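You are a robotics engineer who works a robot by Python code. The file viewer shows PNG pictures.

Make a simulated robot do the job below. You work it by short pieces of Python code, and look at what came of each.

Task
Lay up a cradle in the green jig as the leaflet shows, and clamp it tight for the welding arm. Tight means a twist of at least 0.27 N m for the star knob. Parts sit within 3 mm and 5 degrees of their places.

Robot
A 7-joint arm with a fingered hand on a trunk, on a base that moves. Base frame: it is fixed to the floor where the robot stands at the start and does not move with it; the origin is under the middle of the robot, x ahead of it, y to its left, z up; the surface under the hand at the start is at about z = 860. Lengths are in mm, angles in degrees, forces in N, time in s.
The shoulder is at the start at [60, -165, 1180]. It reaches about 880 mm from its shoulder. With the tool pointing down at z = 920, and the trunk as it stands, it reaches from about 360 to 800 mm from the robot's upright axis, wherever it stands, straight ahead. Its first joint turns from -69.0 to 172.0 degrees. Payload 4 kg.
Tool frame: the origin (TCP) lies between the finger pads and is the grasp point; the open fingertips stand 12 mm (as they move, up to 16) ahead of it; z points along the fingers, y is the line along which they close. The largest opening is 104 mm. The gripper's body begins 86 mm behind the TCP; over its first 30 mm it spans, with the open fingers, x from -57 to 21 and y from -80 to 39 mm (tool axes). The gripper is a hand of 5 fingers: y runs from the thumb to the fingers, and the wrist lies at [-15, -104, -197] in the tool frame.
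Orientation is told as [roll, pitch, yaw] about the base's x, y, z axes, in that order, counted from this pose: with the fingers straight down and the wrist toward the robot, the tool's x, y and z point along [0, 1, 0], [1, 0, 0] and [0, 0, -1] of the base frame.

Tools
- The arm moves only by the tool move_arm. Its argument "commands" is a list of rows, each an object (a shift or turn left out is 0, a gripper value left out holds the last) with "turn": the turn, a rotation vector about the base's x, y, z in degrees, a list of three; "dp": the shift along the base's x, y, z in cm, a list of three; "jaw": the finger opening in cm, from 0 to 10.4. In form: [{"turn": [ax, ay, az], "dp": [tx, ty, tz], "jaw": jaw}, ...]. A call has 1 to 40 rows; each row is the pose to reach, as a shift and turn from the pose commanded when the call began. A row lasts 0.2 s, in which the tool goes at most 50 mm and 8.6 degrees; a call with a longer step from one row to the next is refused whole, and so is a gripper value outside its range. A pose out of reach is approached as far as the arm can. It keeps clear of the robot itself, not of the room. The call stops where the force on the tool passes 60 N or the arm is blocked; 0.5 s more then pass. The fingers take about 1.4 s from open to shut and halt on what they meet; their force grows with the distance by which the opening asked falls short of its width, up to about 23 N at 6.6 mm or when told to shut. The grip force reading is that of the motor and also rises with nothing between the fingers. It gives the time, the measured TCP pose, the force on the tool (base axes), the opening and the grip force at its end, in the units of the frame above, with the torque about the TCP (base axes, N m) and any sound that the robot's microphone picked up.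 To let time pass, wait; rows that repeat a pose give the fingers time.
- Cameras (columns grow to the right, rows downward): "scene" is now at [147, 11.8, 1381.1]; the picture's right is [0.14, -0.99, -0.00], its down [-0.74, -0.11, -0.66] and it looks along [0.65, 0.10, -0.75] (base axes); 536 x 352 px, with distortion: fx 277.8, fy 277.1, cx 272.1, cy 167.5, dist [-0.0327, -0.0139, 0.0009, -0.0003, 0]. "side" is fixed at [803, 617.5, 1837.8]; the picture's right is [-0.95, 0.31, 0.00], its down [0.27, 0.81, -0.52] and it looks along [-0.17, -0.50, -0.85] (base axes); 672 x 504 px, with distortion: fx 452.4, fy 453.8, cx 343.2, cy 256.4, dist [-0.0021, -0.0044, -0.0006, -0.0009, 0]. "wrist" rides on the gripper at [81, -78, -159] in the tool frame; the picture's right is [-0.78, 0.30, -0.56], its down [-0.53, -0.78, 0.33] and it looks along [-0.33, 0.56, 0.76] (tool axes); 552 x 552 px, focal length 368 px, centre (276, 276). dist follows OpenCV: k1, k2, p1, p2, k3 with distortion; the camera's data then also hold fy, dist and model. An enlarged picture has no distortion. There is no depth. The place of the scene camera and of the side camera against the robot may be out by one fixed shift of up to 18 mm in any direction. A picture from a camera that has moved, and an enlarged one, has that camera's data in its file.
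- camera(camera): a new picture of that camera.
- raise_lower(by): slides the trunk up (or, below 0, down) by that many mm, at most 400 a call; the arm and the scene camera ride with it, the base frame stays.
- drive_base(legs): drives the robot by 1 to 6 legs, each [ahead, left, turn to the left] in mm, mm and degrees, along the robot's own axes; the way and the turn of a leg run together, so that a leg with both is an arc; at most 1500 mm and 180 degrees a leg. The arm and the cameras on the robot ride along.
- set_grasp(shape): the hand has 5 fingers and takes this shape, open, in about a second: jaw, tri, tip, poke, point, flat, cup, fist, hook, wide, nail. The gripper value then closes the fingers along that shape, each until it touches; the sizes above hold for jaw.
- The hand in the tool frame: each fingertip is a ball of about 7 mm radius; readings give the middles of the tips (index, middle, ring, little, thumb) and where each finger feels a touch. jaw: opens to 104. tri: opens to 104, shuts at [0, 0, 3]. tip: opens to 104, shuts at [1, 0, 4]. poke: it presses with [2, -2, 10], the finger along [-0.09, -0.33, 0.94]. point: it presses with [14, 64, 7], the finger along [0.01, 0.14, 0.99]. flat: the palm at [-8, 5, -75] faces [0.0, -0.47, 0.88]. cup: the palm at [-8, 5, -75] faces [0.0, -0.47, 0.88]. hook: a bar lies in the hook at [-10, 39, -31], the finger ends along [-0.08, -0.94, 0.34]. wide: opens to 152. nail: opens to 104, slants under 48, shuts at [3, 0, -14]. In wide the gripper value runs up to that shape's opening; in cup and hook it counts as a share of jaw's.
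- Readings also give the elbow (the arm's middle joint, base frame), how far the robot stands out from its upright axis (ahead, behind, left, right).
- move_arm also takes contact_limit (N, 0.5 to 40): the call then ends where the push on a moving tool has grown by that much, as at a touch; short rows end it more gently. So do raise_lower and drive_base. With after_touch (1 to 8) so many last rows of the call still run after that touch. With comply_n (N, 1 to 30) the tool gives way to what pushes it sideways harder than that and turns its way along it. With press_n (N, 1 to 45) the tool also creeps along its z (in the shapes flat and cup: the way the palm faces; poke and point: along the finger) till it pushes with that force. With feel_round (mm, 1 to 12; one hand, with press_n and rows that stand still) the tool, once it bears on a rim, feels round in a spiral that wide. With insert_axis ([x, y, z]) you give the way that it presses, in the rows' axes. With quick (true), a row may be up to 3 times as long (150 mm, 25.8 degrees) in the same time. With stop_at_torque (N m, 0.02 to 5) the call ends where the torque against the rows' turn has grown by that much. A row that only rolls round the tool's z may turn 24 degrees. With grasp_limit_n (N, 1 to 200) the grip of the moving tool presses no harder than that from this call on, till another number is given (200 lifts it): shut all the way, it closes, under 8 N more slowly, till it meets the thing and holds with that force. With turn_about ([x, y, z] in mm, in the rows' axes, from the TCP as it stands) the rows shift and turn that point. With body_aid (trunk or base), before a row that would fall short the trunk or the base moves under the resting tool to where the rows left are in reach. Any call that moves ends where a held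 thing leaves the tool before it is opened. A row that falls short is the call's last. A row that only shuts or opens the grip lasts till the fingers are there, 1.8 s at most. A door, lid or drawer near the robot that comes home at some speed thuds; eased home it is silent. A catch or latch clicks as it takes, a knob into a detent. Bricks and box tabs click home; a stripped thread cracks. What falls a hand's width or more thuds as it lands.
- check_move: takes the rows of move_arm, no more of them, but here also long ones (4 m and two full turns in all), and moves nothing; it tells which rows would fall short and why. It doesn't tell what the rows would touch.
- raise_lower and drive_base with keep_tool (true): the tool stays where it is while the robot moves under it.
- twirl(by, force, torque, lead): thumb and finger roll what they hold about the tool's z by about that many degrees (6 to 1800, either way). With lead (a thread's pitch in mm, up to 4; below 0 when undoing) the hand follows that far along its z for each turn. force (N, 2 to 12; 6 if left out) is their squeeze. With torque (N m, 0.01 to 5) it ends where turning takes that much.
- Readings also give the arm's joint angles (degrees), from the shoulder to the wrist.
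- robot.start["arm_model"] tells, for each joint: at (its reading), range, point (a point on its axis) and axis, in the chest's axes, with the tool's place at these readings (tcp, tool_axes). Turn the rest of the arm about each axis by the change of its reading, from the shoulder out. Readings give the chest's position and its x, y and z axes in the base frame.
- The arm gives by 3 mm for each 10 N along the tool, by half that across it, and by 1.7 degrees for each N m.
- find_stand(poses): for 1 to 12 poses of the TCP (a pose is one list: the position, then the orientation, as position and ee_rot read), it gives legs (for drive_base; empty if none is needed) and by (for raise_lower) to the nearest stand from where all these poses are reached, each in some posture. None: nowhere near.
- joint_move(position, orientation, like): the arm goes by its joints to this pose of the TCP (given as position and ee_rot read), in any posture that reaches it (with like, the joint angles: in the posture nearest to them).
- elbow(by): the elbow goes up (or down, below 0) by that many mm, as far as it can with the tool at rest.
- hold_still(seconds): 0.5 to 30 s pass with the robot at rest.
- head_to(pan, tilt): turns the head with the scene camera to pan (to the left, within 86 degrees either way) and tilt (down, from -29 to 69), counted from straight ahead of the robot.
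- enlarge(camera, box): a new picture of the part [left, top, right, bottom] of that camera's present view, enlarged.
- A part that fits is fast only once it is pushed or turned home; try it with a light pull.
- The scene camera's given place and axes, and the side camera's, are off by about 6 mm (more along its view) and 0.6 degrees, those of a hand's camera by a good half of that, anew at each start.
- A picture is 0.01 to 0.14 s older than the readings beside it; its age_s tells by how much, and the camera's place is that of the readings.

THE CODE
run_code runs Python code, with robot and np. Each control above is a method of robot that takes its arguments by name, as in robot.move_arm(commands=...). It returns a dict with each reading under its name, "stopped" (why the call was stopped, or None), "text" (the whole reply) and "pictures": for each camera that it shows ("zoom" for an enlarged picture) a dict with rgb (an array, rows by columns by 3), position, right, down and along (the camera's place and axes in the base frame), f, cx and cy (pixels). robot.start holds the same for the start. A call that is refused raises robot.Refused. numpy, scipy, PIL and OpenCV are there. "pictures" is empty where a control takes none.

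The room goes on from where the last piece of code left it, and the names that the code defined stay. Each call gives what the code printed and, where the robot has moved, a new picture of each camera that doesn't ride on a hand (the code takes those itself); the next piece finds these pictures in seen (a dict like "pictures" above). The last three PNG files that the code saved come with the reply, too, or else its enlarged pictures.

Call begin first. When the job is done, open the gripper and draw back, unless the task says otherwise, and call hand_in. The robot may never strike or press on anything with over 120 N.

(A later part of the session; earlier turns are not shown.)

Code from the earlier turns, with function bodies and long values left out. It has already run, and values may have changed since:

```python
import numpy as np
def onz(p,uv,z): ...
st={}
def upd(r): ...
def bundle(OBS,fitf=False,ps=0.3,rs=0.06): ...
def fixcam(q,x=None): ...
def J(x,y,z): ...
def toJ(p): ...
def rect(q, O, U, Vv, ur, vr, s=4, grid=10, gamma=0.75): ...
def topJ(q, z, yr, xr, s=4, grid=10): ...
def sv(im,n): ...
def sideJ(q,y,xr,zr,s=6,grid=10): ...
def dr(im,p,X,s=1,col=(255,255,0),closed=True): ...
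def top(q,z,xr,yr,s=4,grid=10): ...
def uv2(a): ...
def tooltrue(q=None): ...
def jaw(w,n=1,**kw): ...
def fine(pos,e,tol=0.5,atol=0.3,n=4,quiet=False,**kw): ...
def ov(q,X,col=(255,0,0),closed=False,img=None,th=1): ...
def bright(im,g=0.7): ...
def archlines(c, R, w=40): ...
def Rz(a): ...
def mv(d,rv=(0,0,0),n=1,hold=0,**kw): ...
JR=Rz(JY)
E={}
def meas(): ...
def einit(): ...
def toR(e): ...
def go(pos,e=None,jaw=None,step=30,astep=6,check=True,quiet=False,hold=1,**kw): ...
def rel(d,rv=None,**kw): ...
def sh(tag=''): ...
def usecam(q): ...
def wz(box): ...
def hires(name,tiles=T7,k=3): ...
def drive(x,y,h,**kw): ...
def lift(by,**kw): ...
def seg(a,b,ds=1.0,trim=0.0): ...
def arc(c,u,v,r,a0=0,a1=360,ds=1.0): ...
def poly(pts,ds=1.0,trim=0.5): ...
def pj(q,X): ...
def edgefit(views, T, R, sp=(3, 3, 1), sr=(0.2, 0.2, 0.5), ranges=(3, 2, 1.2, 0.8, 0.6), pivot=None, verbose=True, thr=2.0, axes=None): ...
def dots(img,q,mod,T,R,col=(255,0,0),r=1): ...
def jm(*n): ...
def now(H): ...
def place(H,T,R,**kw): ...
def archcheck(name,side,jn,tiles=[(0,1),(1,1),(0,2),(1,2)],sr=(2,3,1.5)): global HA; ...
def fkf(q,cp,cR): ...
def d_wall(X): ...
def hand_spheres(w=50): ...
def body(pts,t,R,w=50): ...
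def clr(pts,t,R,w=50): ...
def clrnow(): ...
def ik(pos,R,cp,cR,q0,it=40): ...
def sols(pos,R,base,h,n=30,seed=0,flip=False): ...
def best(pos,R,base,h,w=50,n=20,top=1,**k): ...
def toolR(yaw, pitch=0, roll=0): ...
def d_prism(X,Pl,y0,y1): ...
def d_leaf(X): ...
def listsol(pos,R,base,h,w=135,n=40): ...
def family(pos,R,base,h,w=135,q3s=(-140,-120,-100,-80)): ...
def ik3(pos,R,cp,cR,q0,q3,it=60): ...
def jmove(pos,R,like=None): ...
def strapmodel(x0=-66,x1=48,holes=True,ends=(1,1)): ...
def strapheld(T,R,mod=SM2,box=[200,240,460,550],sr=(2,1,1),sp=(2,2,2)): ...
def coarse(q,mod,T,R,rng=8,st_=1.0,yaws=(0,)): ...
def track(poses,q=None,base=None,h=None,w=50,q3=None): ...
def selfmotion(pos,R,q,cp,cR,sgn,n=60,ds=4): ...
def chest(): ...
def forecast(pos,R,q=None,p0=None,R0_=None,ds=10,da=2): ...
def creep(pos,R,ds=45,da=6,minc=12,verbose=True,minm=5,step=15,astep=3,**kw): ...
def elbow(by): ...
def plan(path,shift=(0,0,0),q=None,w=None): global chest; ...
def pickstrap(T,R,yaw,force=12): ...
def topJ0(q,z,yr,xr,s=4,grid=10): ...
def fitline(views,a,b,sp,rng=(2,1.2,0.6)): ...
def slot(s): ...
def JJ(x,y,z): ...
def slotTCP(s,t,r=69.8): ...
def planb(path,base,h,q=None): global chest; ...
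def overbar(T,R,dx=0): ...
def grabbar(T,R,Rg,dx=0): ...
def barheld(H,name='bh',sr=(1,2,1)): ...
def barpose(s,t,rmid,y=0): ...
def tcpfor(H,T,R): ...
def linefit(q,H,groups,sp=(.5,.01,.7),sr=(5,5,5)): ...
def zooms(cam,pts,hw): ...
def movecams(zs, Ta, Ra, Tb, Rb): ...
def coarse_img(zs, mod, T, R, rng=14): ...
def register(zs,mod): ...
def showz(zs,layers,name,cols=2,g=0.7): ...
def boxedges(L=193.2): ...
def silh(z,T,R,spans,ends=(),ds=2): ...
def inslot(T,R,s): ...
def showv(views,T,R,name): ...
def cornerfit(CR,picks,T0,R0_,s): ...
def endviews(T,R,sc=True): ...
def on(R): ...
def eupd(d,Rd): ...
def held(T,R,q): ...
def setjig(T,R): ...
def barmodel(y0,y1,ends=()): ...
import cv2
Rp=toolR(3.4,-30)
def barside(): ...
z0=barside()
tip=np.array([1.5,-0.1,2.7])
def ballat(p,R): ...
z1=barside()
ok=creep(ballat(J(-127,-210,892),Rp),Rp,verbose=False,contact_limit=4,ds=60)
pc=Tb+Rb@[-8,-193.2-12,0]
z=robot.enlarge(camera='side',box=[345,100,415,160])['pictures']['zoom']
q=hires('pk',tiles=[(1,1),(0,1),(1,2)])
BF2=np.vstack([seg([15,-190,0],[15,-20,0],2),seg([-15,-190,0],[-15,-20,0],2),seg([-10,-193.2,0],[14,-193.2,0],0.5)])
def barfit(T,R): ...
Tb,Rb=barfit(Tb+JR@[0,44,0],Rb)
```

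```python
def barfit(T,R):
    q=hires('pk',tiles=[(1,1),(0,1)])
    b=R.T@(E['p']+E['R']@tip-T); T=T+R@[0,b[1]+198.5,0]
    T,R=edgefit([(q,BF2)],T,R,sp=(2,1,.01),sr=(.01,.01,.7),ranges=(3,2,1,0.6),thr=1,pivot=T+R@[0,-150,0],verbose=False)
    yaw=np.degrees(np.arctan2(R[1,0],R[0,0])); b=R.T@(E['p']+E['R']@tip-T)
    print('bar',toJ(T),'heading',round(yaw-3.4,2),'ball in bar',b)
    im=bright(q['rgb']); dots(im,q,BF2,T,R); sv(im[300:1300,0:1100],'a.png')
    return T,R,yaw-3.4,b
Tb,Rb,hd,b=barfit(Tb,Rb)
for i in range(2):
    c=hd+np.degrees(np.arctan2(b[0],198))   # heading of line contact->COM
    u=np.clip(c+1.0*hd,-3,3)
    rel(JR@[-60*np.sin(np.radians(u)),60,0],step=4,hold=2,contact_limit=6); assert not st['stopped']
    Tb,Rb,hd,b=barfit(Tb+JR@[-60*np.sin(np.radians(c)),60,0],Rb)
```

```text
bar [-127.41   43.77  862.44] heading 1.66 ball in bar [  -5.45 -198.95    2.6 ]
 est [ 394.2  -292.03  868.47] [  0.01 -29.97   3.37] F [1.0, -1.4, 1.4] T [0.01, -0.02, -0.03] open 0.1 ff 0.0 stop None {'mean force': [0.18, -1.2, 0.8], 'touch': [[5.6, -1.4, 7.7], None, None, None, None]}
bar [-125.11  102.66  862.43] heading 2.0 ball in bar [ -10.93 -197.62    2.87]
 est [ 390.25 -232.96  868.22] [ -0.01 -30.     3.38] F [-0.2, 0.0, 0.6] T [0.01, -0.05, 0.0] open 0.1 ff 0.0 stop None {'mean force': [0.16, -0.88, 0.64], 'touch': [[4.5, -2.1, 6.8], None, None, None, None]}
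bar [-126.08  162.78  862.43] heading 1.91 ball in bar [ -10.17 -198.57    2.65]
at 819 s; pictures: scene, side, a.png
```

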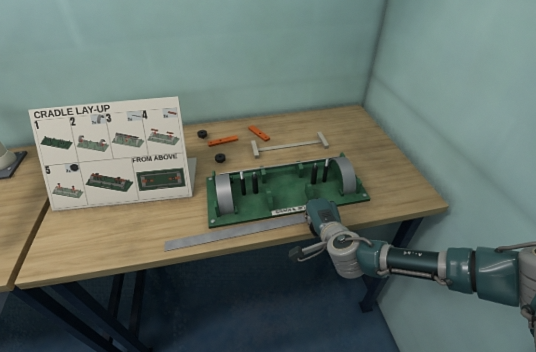

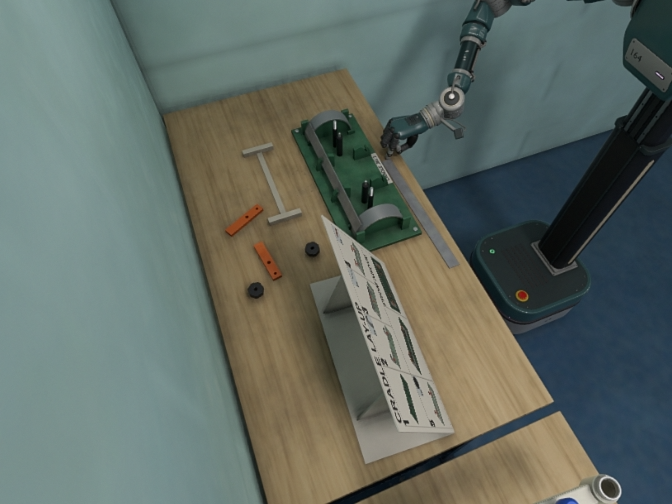

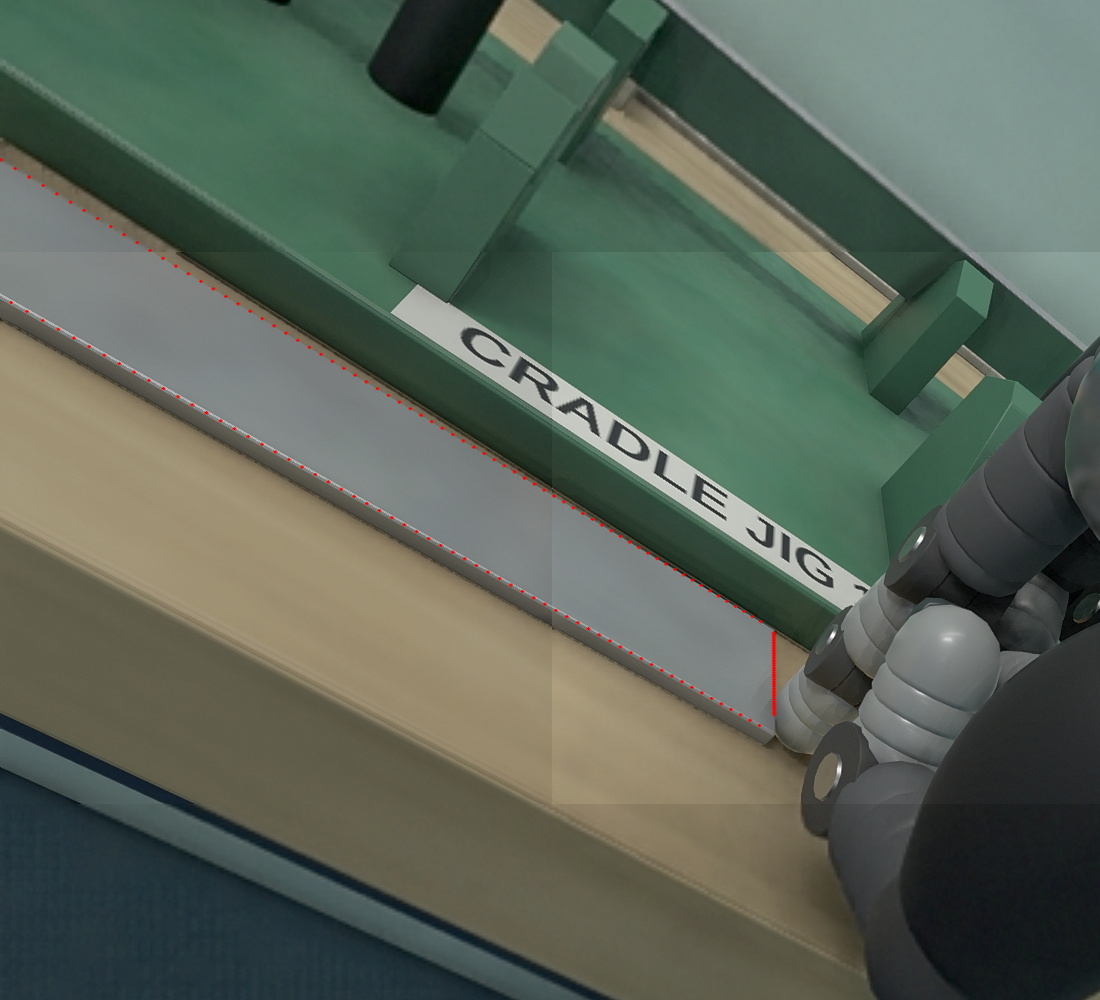

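```python
for i in range(2):
    if abs(b[0]+6)>2.5:
        rel(JR@[0,-3,0],quiet=True); rel(JR@[-6-b[0],0,0],quiet=True); rel(JR@[0,3,0],quiet=True)
    rel(JR@[-0.5,63,0],step=4,hold=2,contact_limit=6); assert not st['stopped']
    Tb,Rb,hd,b=barfit(Tb+JR@[0,63,0],Rb)
```

```text
est [ 390.31 -169.45  868.65] [ -0.   -29.99   3.38] F [1.1, -2.9, 5.3] T [0.03, -0.04, 0.01] open 0.1 ff 0.0 stop None {'mean force': [0.34, -2.21, 3.95], 'touch': [[6.6, -2.9, 7.6], None, None, None, None]}
bar [-124.38  227.4   862.43] heading 1.57 ball in bar [  -6.98 -199.91    3.11]
 est [ 386.01 -106.97  869.16] [ -0.   -30.03   3.31] F [1.3, -2.0, 4.4] T [-0.01, 0.02, 0.04] open 0.1 ff 0.0 stop None {'mean force': [1.01, -2.6, 4.49], 'touch': [[6.2, -5.7, 6.9], None, None, None, None]}
bar [-122.83  289.5   862.43] heading 1.26 ball in bar [  -8.06 -199.37    3.65]
at 828 s; pictures: scene, side, a.png
```

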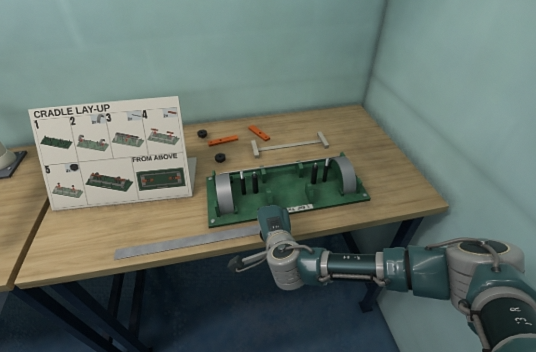

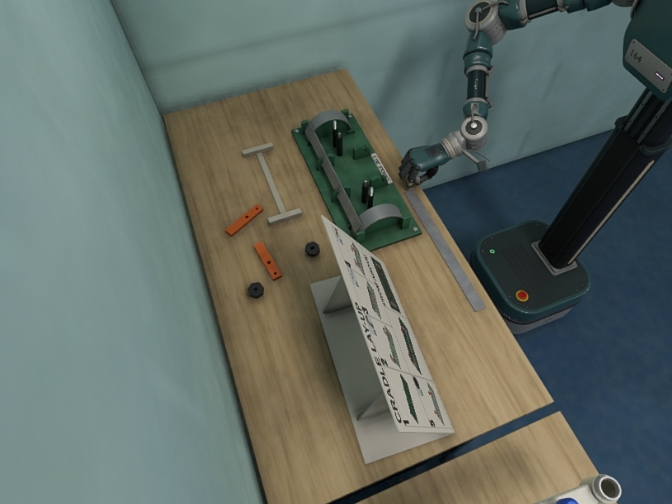

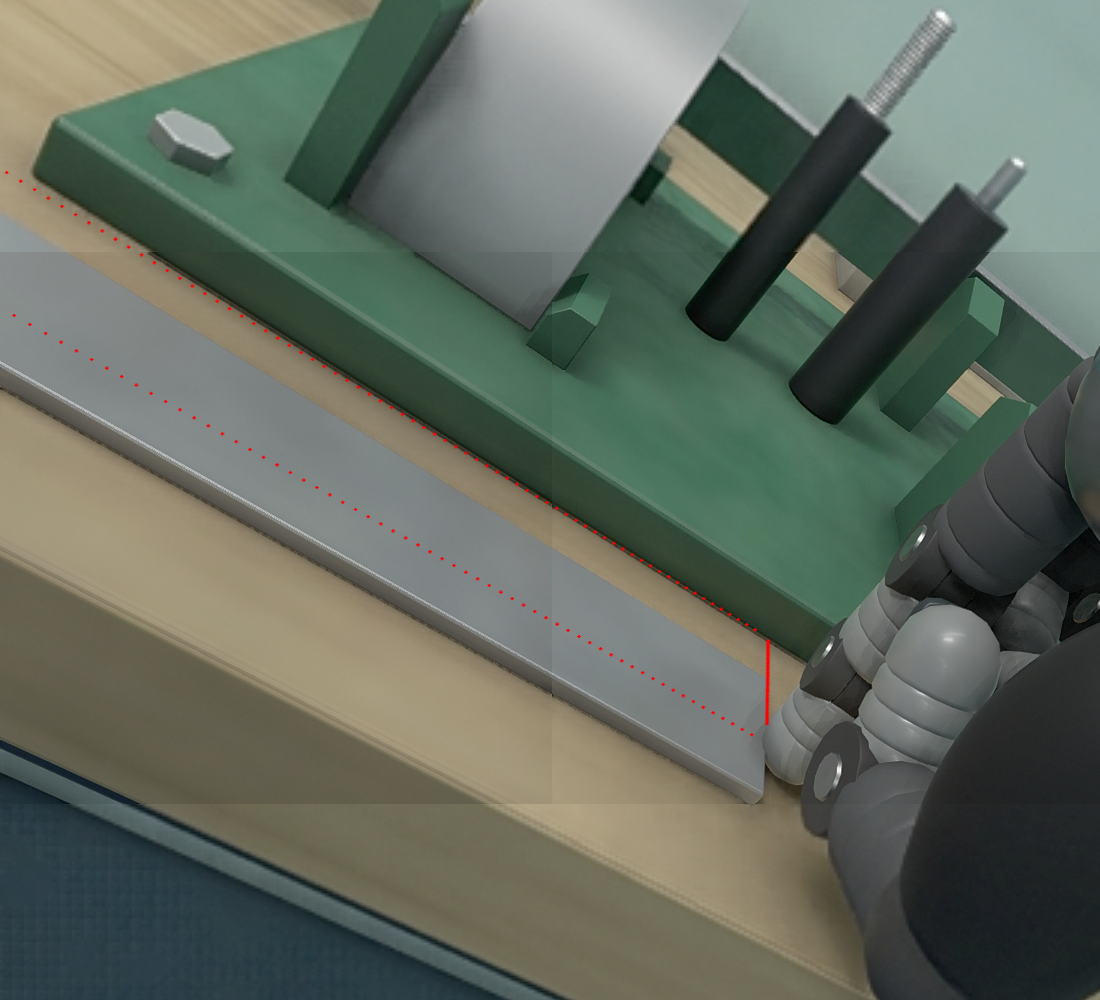

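```python
print(st['fingertips'])
rel(JR@[0,-6,0]); rel([0,0,60],step=12)
q=hires('pk',tiles=[(1,1),(0,1),(0,0),(1,2)])
Tb,Rb=coarse(q,BF2,Tb+JR@[-12,0,0],Rb,rng=5,yaws=(-1,-.5,0,.5,1))
Tb,Rb=edgefit([(q,BF2)],Tb,Rb,sp=(2,2,.01),sr=(.01,.01,.7),ranges=(2,1,0.6),thr=1,pivot=Tb+Rb@[0,-150,0])
print(toJ(Tb),np.degrees(np.arctan2(Rb[1,0],Rb[0,0])))
im=bright(q['rgb']); dots(im,q,BF2,Tb,Rb); sv(im[300:1400,0:1100],'a.png')
g=Tb.copy()
Rg=toolR(5,0)
plan([([g[0],g[1],930],Rg),([g[0],g[1],856],Rg),([g[0],g[1],880],Rg),(JJ(-130,0,890),toolR(3.4)),(JJ(-115,0,930),toolR(3.4,-30)),(slotTCP(-1,-26,92),toolR(3.4,-58.5)),(slotTCP(-1,0,56),toolR(3.4,-58.5))])
```

```text
[[2.4, -7.4, 0.4], [-9.3, -4.3, -47.2], [-24.9, -6.5, -55.0], [-38.0, -6.9, -62.4], [6.4, -2.7, -41.0]]
 est [ 384.53 -110.32  869.52] [  0.26 -30.02   3.51] F [0.9, 0.7, 3.9] T [0.03, -0.01, 0.01] open 0.1 ff 0.2 stop None {'touch': [[6.4, -5.8, 7.9], None, None, None, None]}
 est [ 384.55 -111.58  928.52] [  0.11 -29.96   3.41] F [0.1, -0.6, -0.3] T [-0.05, 0.01, -0.01] open 0.1 ff 0.2 stop None 
fit dx [0.06, -0.79, 0.0, -0.0, 0.0, -0.14] n 151 / 218 med|e| 0.032 sd [0.14, 0.5, 0.01, 0.01, 0.01, 0.07]
[-131.64  289.43  862.44] 3.523454217085189
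   [370.  93. 930.] [ 65.  10. -84.  79.  30. -74.  73.] (33, 2) clr 142 elbow z 1143
   [370.  93. 856.] [ 59.   8. -87.  71.  25. -65.  75.] (31, 2) clr 110 elbow z 1123
   [370.  93. 880.] [ 61.   9. -86.  74.  27. -68.  74.] (31, 2) clr 113 elbow z 1127
   [ 388. -195.  890.] [ 61.  48. -84.  92.  37. -51.  61.] (33, 2) clr 119 elbow z 1133
   [ 403. -195.  930.] [ 46.  53. -76. 102. -13. -47.  91.] (42, 4) clr 183 elbow z 1145
   [ 450. -192.  944.] [ 35.  44. -69.  85. -66. -49. 125.] (43, 4) clr 184 elbow z 1088
   [ 467. -191.  903.] [ 36.  38. -71.  73. -73. -48. 134.] (38, 7) clr 227 elbow z 1072
at 830 s; pictures: scene, side, a.png
```

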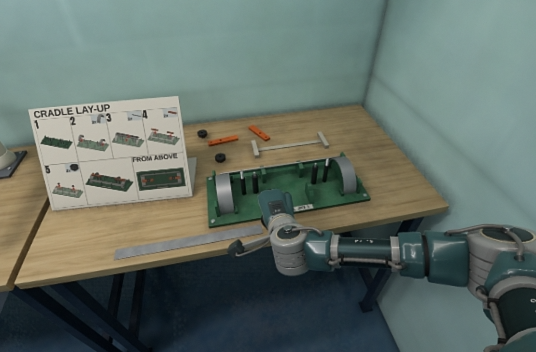

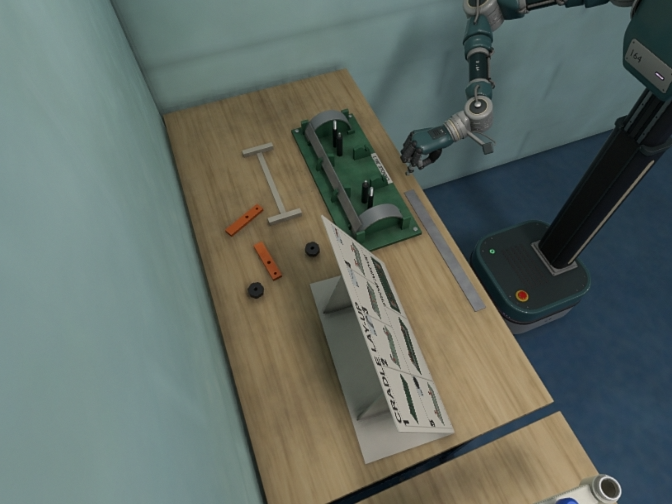

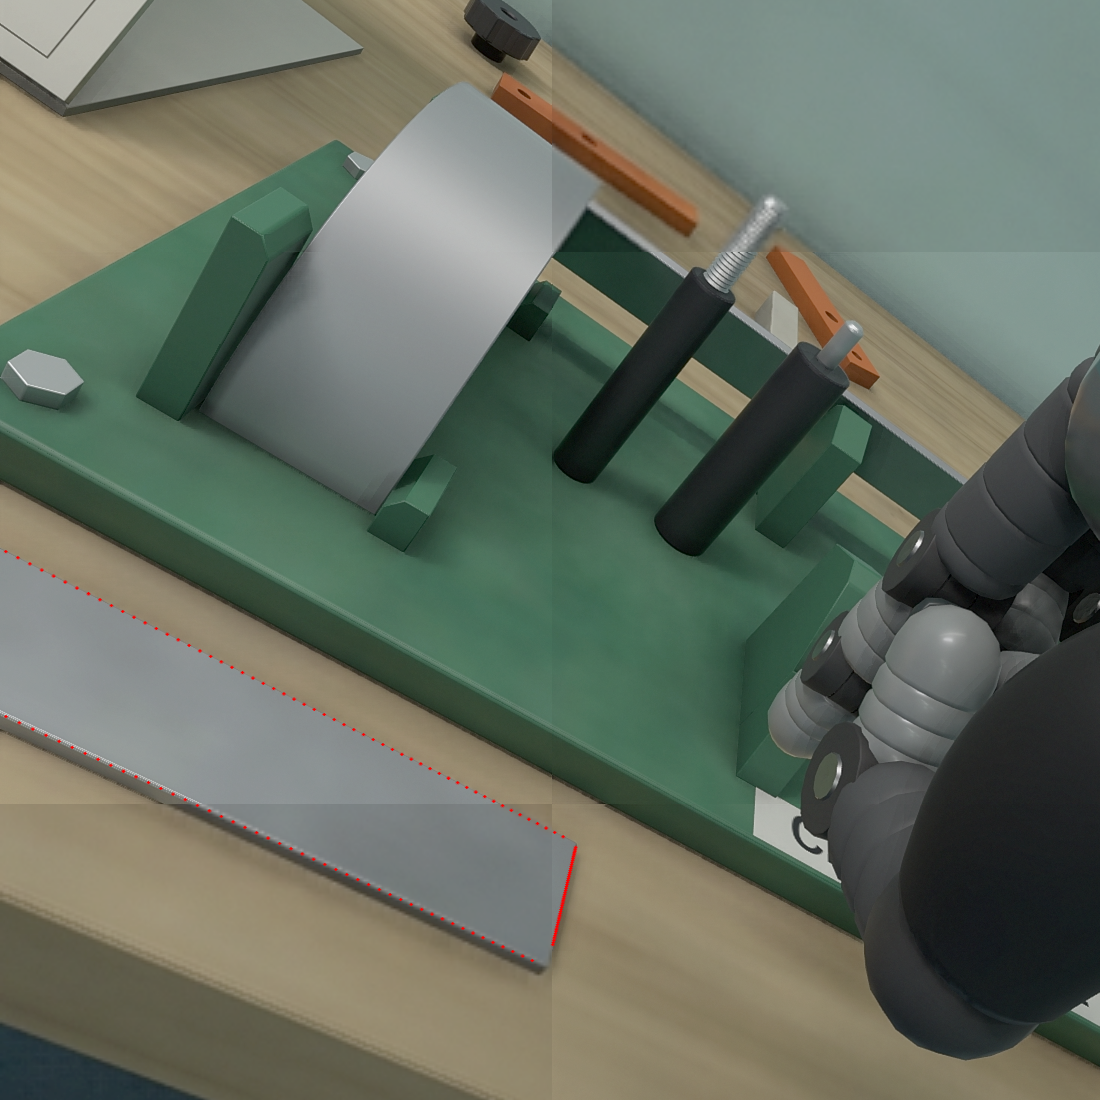

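```python
Rg=toolR(3.5,0)
ok=creep([g[0]-10,-20,960],toolR(3.5,-15),verbose=False,contact_limit=5,ds=60); assert ok
ok=creep([g[0],g[1],950],Rg,verbose=False,contact_limit=5,ds=60); assert ok
upd(robot.set_grasp(shape='nail')); jaw(40,3); print(st['opening'],st['fingertips'])
q=hires('nb',tiles=[(0,1),(1,1),(1,2),(2,2),(0,0)])
Tb2,Rb2=edgefit([(q,np.vstack([seg([15,-190,0],[15,110,0],2),seg([-15,-190,-3],[-15,100,-3],2),seg([-14,-193.2,0],[14,-193.2,0],0.5)]))],Tb,Rb,sp=(2,2,.01),sr=(.01,.01,.5),ranges=(2,1,0.6),thr=1)
im=bright(q['rgb']); dots(im,q,boxedges(),Tb2,Rb2); sv(im,'a.png'); print(Tb,Tb2)
z=robot.enlarge(camera='side',box=[400,170,510,260])['pictures']['zoom']; sv(bright(z['rgb']),'b.png')
```

```text
[359.75 -20.4  959.83] [ 63.  32. -87. 105.  13. -74.  84.] [116.9, -349.2, 1158.8] ((210, 'hand2'), (282, 'elbow')) [0.6, 0.3, 0.0] 
[371.81  91.97 952.27] [ 66.  11. -82.  82.  31. -78.  74.] [153.9, -229.1, 1160.4] ((154, 'hand6'), (402, 'elbow')) [-0.4, -0.2, -0.3] 
40.1 [[1.0, 26.6, -12.8], [-9.3, -4.3, -47.2], [-25.2, -7.0, -55.7], [-36.2, -8.2, -62.0], [1.0, -28.1, -15.2]]
fit dx [-0.56, -2.88, -0.0, -0.0, 0.0, 0.22] n 266 / 351 med|e| 0.172 sd [0.03, 0.13, 0.01, 0.01, 0.01, 0.02]
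[370.24  93.39 863.11] [369.85  90.47 863.11]
at 845 s; pictures: scene, side, a.png, b.png
```

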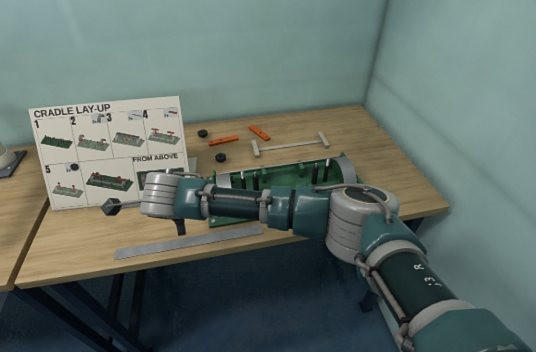

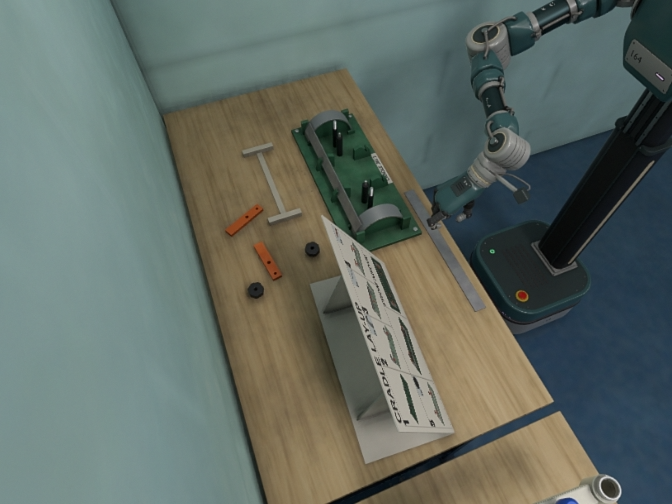

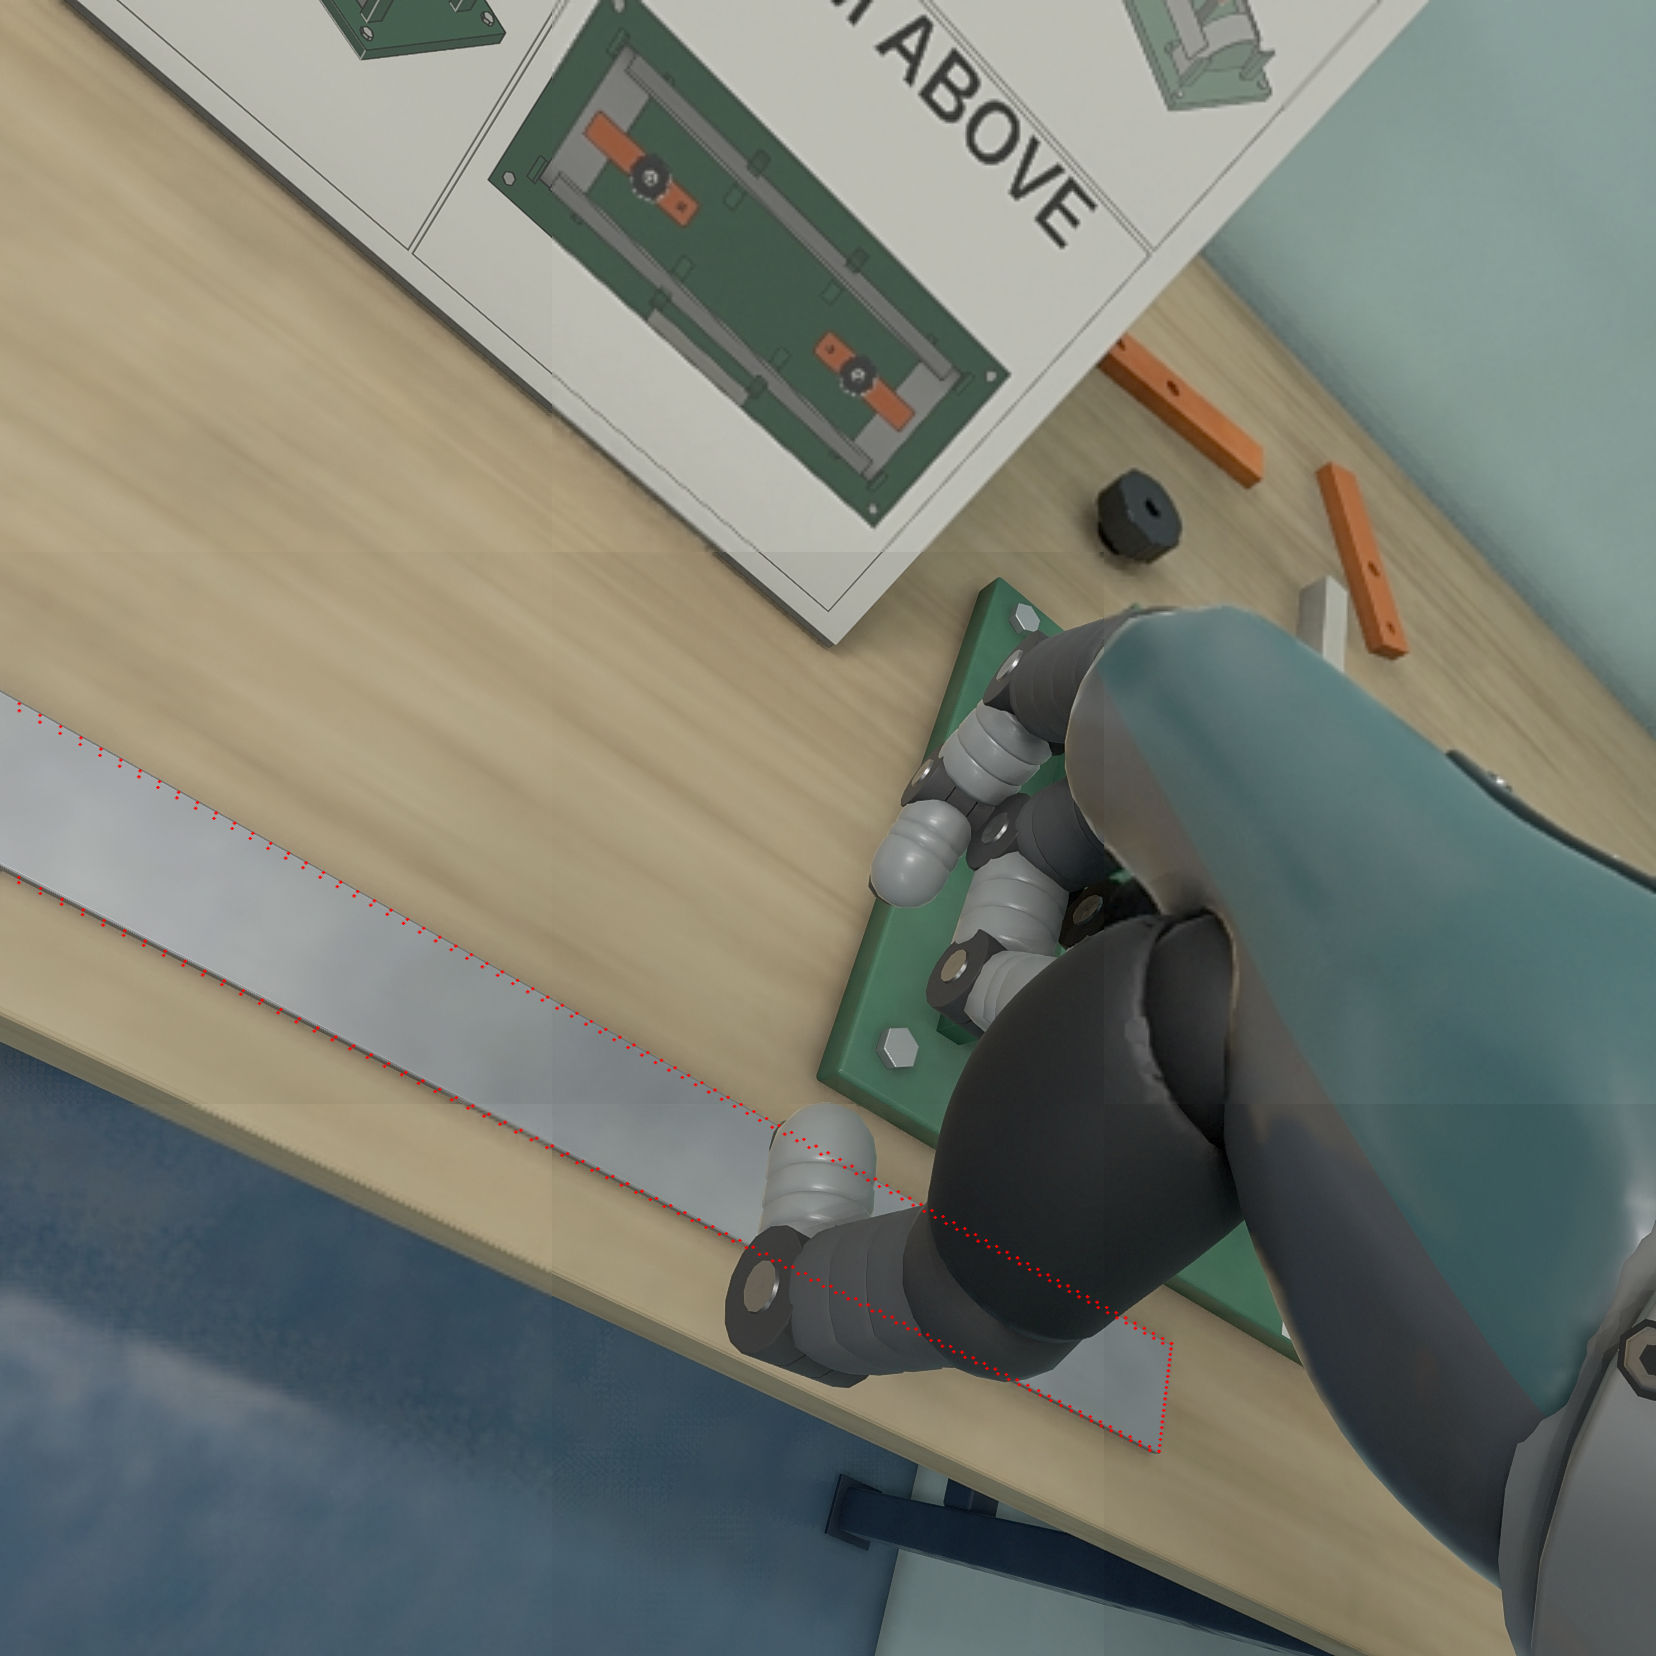

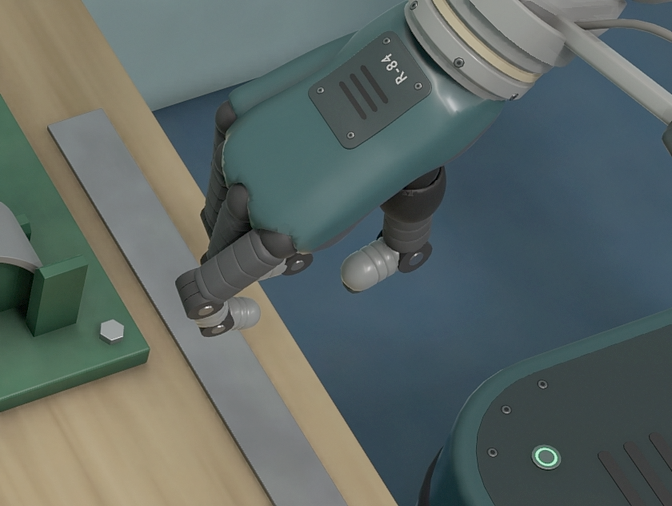

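```python
c=np.array([370.0,91.8,0])
def nailat(c,z,R): 
    p=c-R@[1.0,-0.5,0]; p[2]=z; return p
go(nailat(c,872,Rg),Rg,step=12,contact_limit=4); assert not st['stopped']
q=hires('nb',tiles=[(0,1),(1,1),(1,2)])
BG3=np.vstack([seg([15,-10,0],[15,110,0],2),seg([-15,10,-3],[-15,100,-3],2)])
Tb3,Rb3=edgefit([(q,BG3)],Tb2,Rb2,sp=(2,.01,.5),sr=(.01,.01,.5),ranges=(2,1,0.6),thr=1); print(Tb3,np.degrees(np.arctan2(Rb3[1,0],Rb3[0,0])))
c[0]=Tb3[0]-0.06*(c[1]-Tb3[1])
go(nailat(c,862,Rg),Rg,step=3,contact_limit=3); assert not st['stopped']
go(nailat(c,850,Rg),Rg,step=1,contact_limit=2.5)
upd(robot.hold_still(seconds=1)); sh(); print(st['fingertips'])
q=hires('nb',tiles=[(0,1),(1,1),(1,2)]); sv(bright(q['rgb'])[500:1500,300:1300],'a.png')
zs=robot.enlarge(camera='side',box=[385,180,565,315])['pictures']['zoom']; sv(bright(cv2.resize(zs['rgb'],None,fx=2,fy=2,interpolation=cv2.INTER_CUBIC)),'b.png')
z=robot.enlarge(camera='side',box=[410,215,480,268])['pictures']['zoom']; sv(bright(z['rgb']),'c.png')
```

```text
est [370.2   91.7  870.43] [ 0.19 -0.07  3.48] F [-0.4, 1.0, -0.1] T [-0.01, 0.0, 0.01] open 40.1 ff 0.1 stop None 
fit dx [-0.0, -0.0, -0.74, -0.0, 0.0, -0.04] n 105 / 105 med|e| 0.042 sd [0.16, 0.01, 0.3, 0.01, 0.01, 0.06]
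[369.85  90.47 862.37] 3.701344314126704
 est [370.04  91.02 861.66] [-0.04  0.03  3.54] F [-0.1, -0.5, 0.1] T [0.0, -0.01, -0.05] open 40.1 ff 0.0 stop None 
 est [369.69  91.27 853.77] [-0.03 -0.02  3.55] F [0.2, -0.1, 0.0] T [0.03, 0.0, 0.01] open 41.1 ff 0.1 stop stopped in row 11: the force on the tool changed by as much as was asked; the commanded pose now lies on the row's line, as far along as the tool got {'touch': [[4.9, 24.3, -6.2], None, None, None, None], 'stopped in row 11': "the force on the tool changed by as much as was asked; the commanded pose now lies on the row's line, as far along as the tool got"}
 est [369.69  91.27 853.77] [-0.03 -0.02  3.55] F [-0.2, 0.4, 1.0] T [0.0, -0.01, 0.04] open 41.1 ff 0.1 stop None {'mean force': [-0.22, 0.6, 1.13], 'touch': [[5.2, 24.1, -5.6], None, None, None, None]}
[[1.0, 26.6, -13.8], [-9.3, -4.3, -47.2], [-25.2, -7.0, -55.7], [-36.2, -8.2, -62.0], [1.0, -28.1, -15.2]]
at 853 s; pictures: scene, side, a.png, b.png, c.png
```

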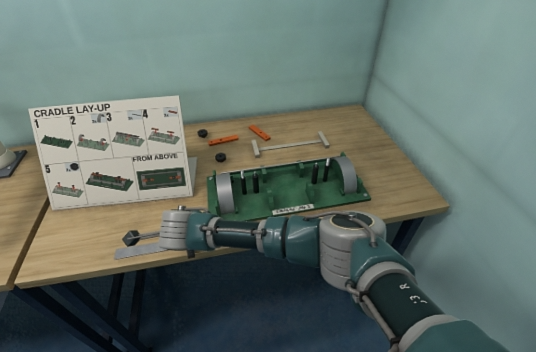

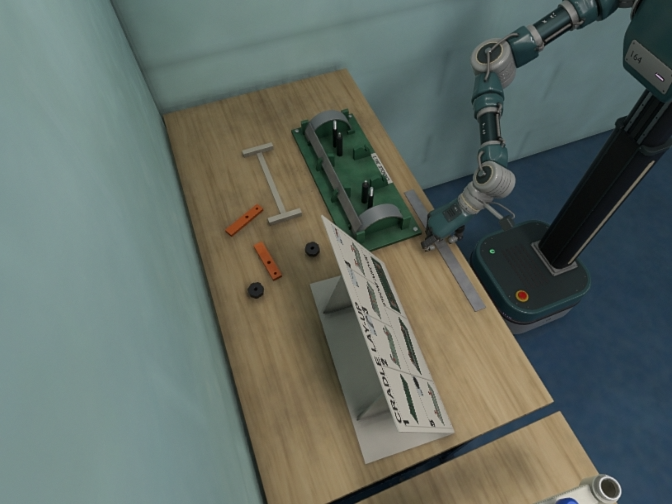

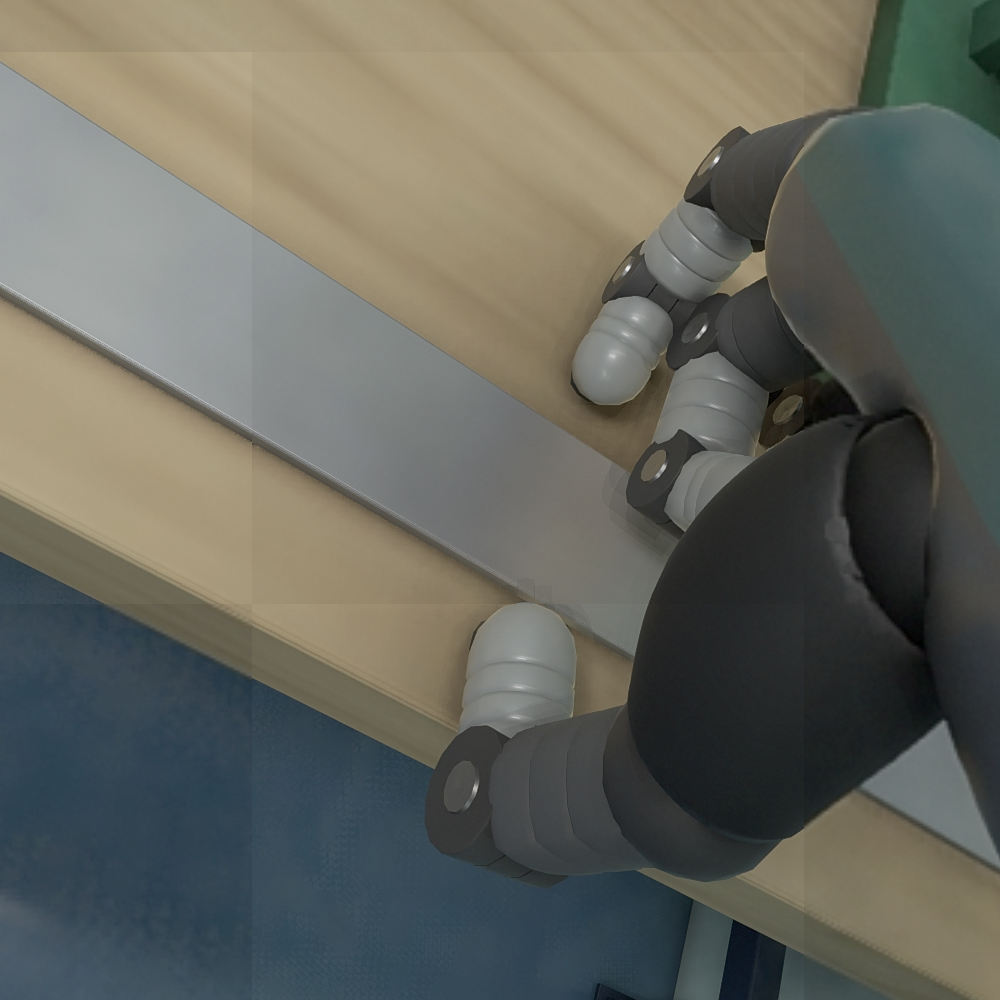

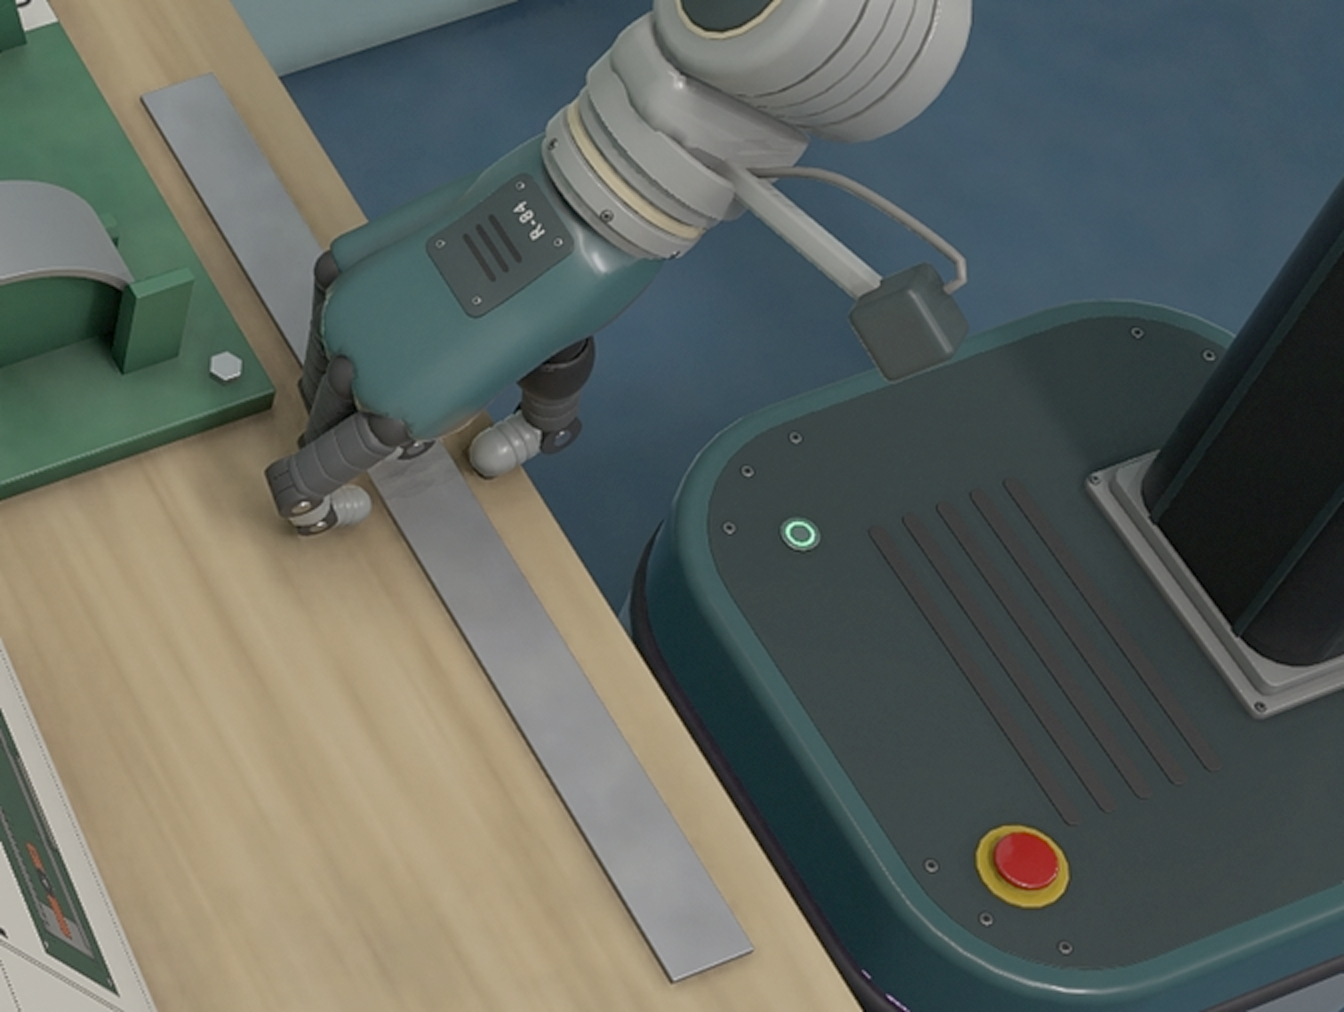

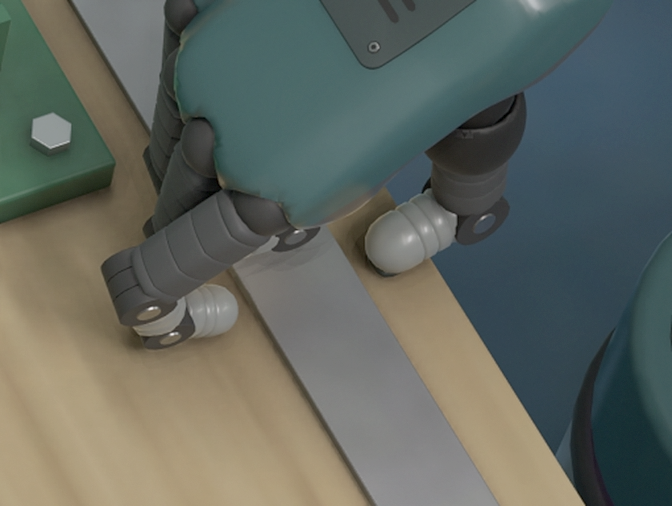

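```python
f2=lambda uv:((uv[0]-0.5)/2,(uv[1]-0.5)/2)
C=[onz(zs,f2(u),862.6) for u in [(141,97),(212,73),(672,980),(752,949)]]
cm=np.mean(C,0); ax=(C[2]+C[3]-C[0]-C[1])/2; L=np.linalg.norm(ax); ax/=L
print(L,cm)
for u,zz in (((352,505),867.6),((492,453),869)):
    p=onz(zs,f2(u),zz); print((p-cm)@ax, np.cross(ax,p-cm)[2])
```

```text
386.8252875620436 [363.33  95.8  862.6 ]
-0.6058058559771246 -27.97667287242117
-1.0937820500618483 26.230994072375857
at 853 s; pictures: none, as the robot has not moved
```

```python
rel([0,0.8,0],quiet=True)
upd(robot.move_arm(commands=[{'jaw':4.0}]*8,press_n=3)); einit(); sh()
upd(robot.move_arm(commands=[{'jaw':0}]*4,press_n=3,grasp_limit_n=5)); einit(); sh(); print(st['fingertips'])
q=hires('nb',tiles=[(0,1),(1,1),(1,2)]); sv(bright(q['rgb'])[500:1500,300:1300],'a.png')
z=robot.enlarge(camera='side',box=[410,215,480,268])['pictures']['zoom']; sv(bright(z['rgb']),'c.png')
```

```text
est [369.29  91.49 853.46] [ 0.03 -0.11  3.41] F [-1.1, -1.1, 3.3] T [0.02, -0.03, 0.02] open 40.8 ff 0.1 stop None {'mean force': [0.27, -0.76, 2.43], 'touch': [[4.8, 24.2, -7.0], None, None, None, None]}
 est [368.85  92.05 853.79] [ 0.04 -0.02  3.39] F [0.4, -1.0, 3.7] T [-0.01, 0.01, 0.03] open 25.5 ff 4.8 stop None {'mean force': [0.33, -0.19, 3.17], 'touch': [[0.9, 14.9, -9.6], None, None, None, [-1.4, -14.8, -8.8]]}
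[[3.6, 20.2, -14.5], [-9.0, -4.0, -55.3], [-24.5, -7.1, -61.9], [-35.8, -6.6, -67.0], [2.6, -20.4, -14.2]]
at 858 s; pictures: scene, side, a.png, c.png
```

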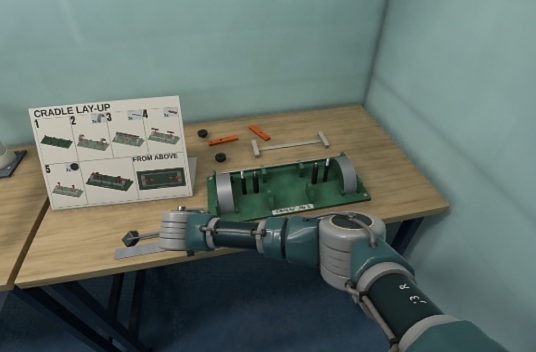

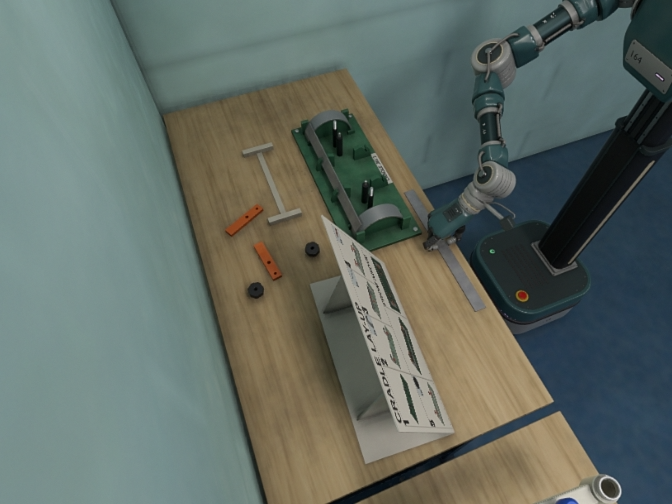

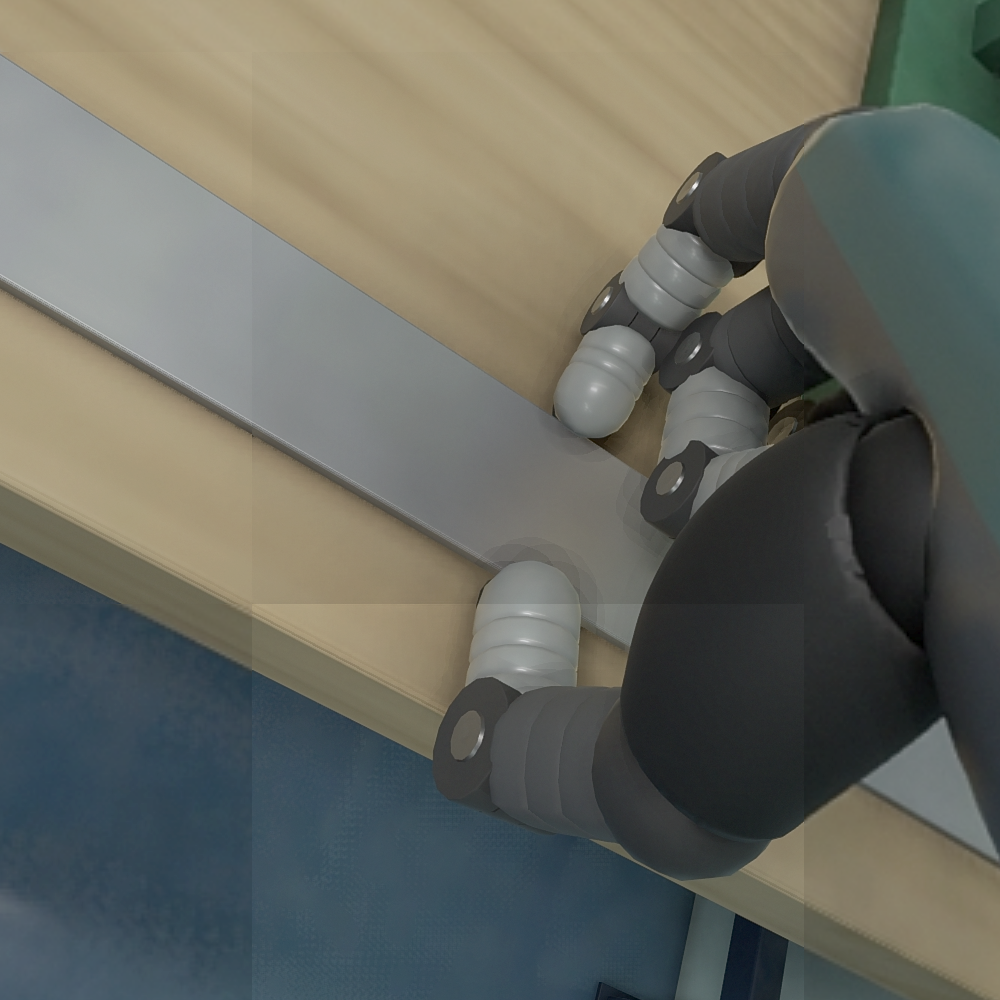

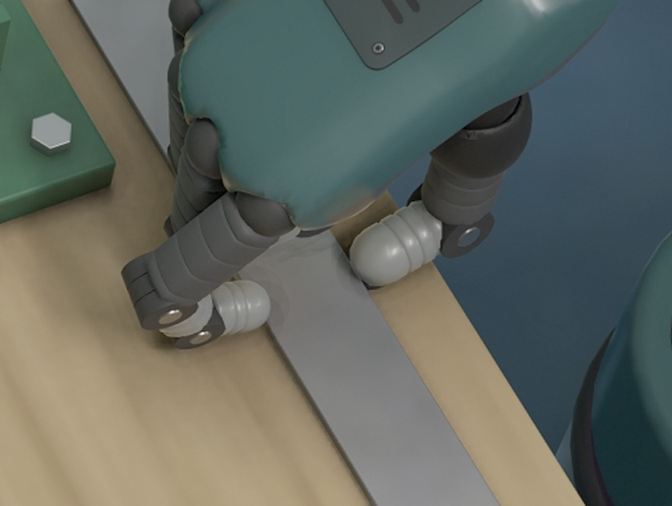

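```python
rel([0,0,7],step=3,hold=3); upd(robot.hold_still(seconds=1.5)); sh(); print(st['fingertips'])
q=hires('nb',tiles=[(0,1),(1,1),(1,2)]); sv(bright(q['rgb'])[500:1500,0:1300],'a.png')
zs1=robot.enlarge(camera='side',box=[385,180,565,315])['pictures']['zoom']; sv(bright(cv2.resize(zs1['rgb'],None,fx=2,fy=2,interpolation=cv2.INTER_CUBIC)),'b.png')
```

```text
est [369.32  92.02 859.18] [-0.03  0.09  3.41] F [-0.7, -0.1, 0.4] T [0.03, 0.03, -0.02] open 11.4 ff 0.1 stop stopped in row 5: the held thing left the tool; the commanded pose is now the measured one {'mean force': [0.85, -0.54, -0.07], 'stopped in row 5': 'the held thing left the tool; the commanded pose is now the measured one'}
 est [369.32  92.02 859.18] [-0.03  0.09  3.41] F [0.4, 0.1, 0.5] T [0.02, 0.0, 0.04] open 0.0 ff 5.3 stop None {'mean force': [-0.01, 0.03, 0.04]}
[[5.1, 3.3, -13.3], [-8.6, -3.6, -53.3], [-25.0, -7.3, -61.4], [-36.2, -8.1, -67.1], [3.1, -8.3, -15.9]]
at 861 s; pictures: scene, side, a.png, b.png
```

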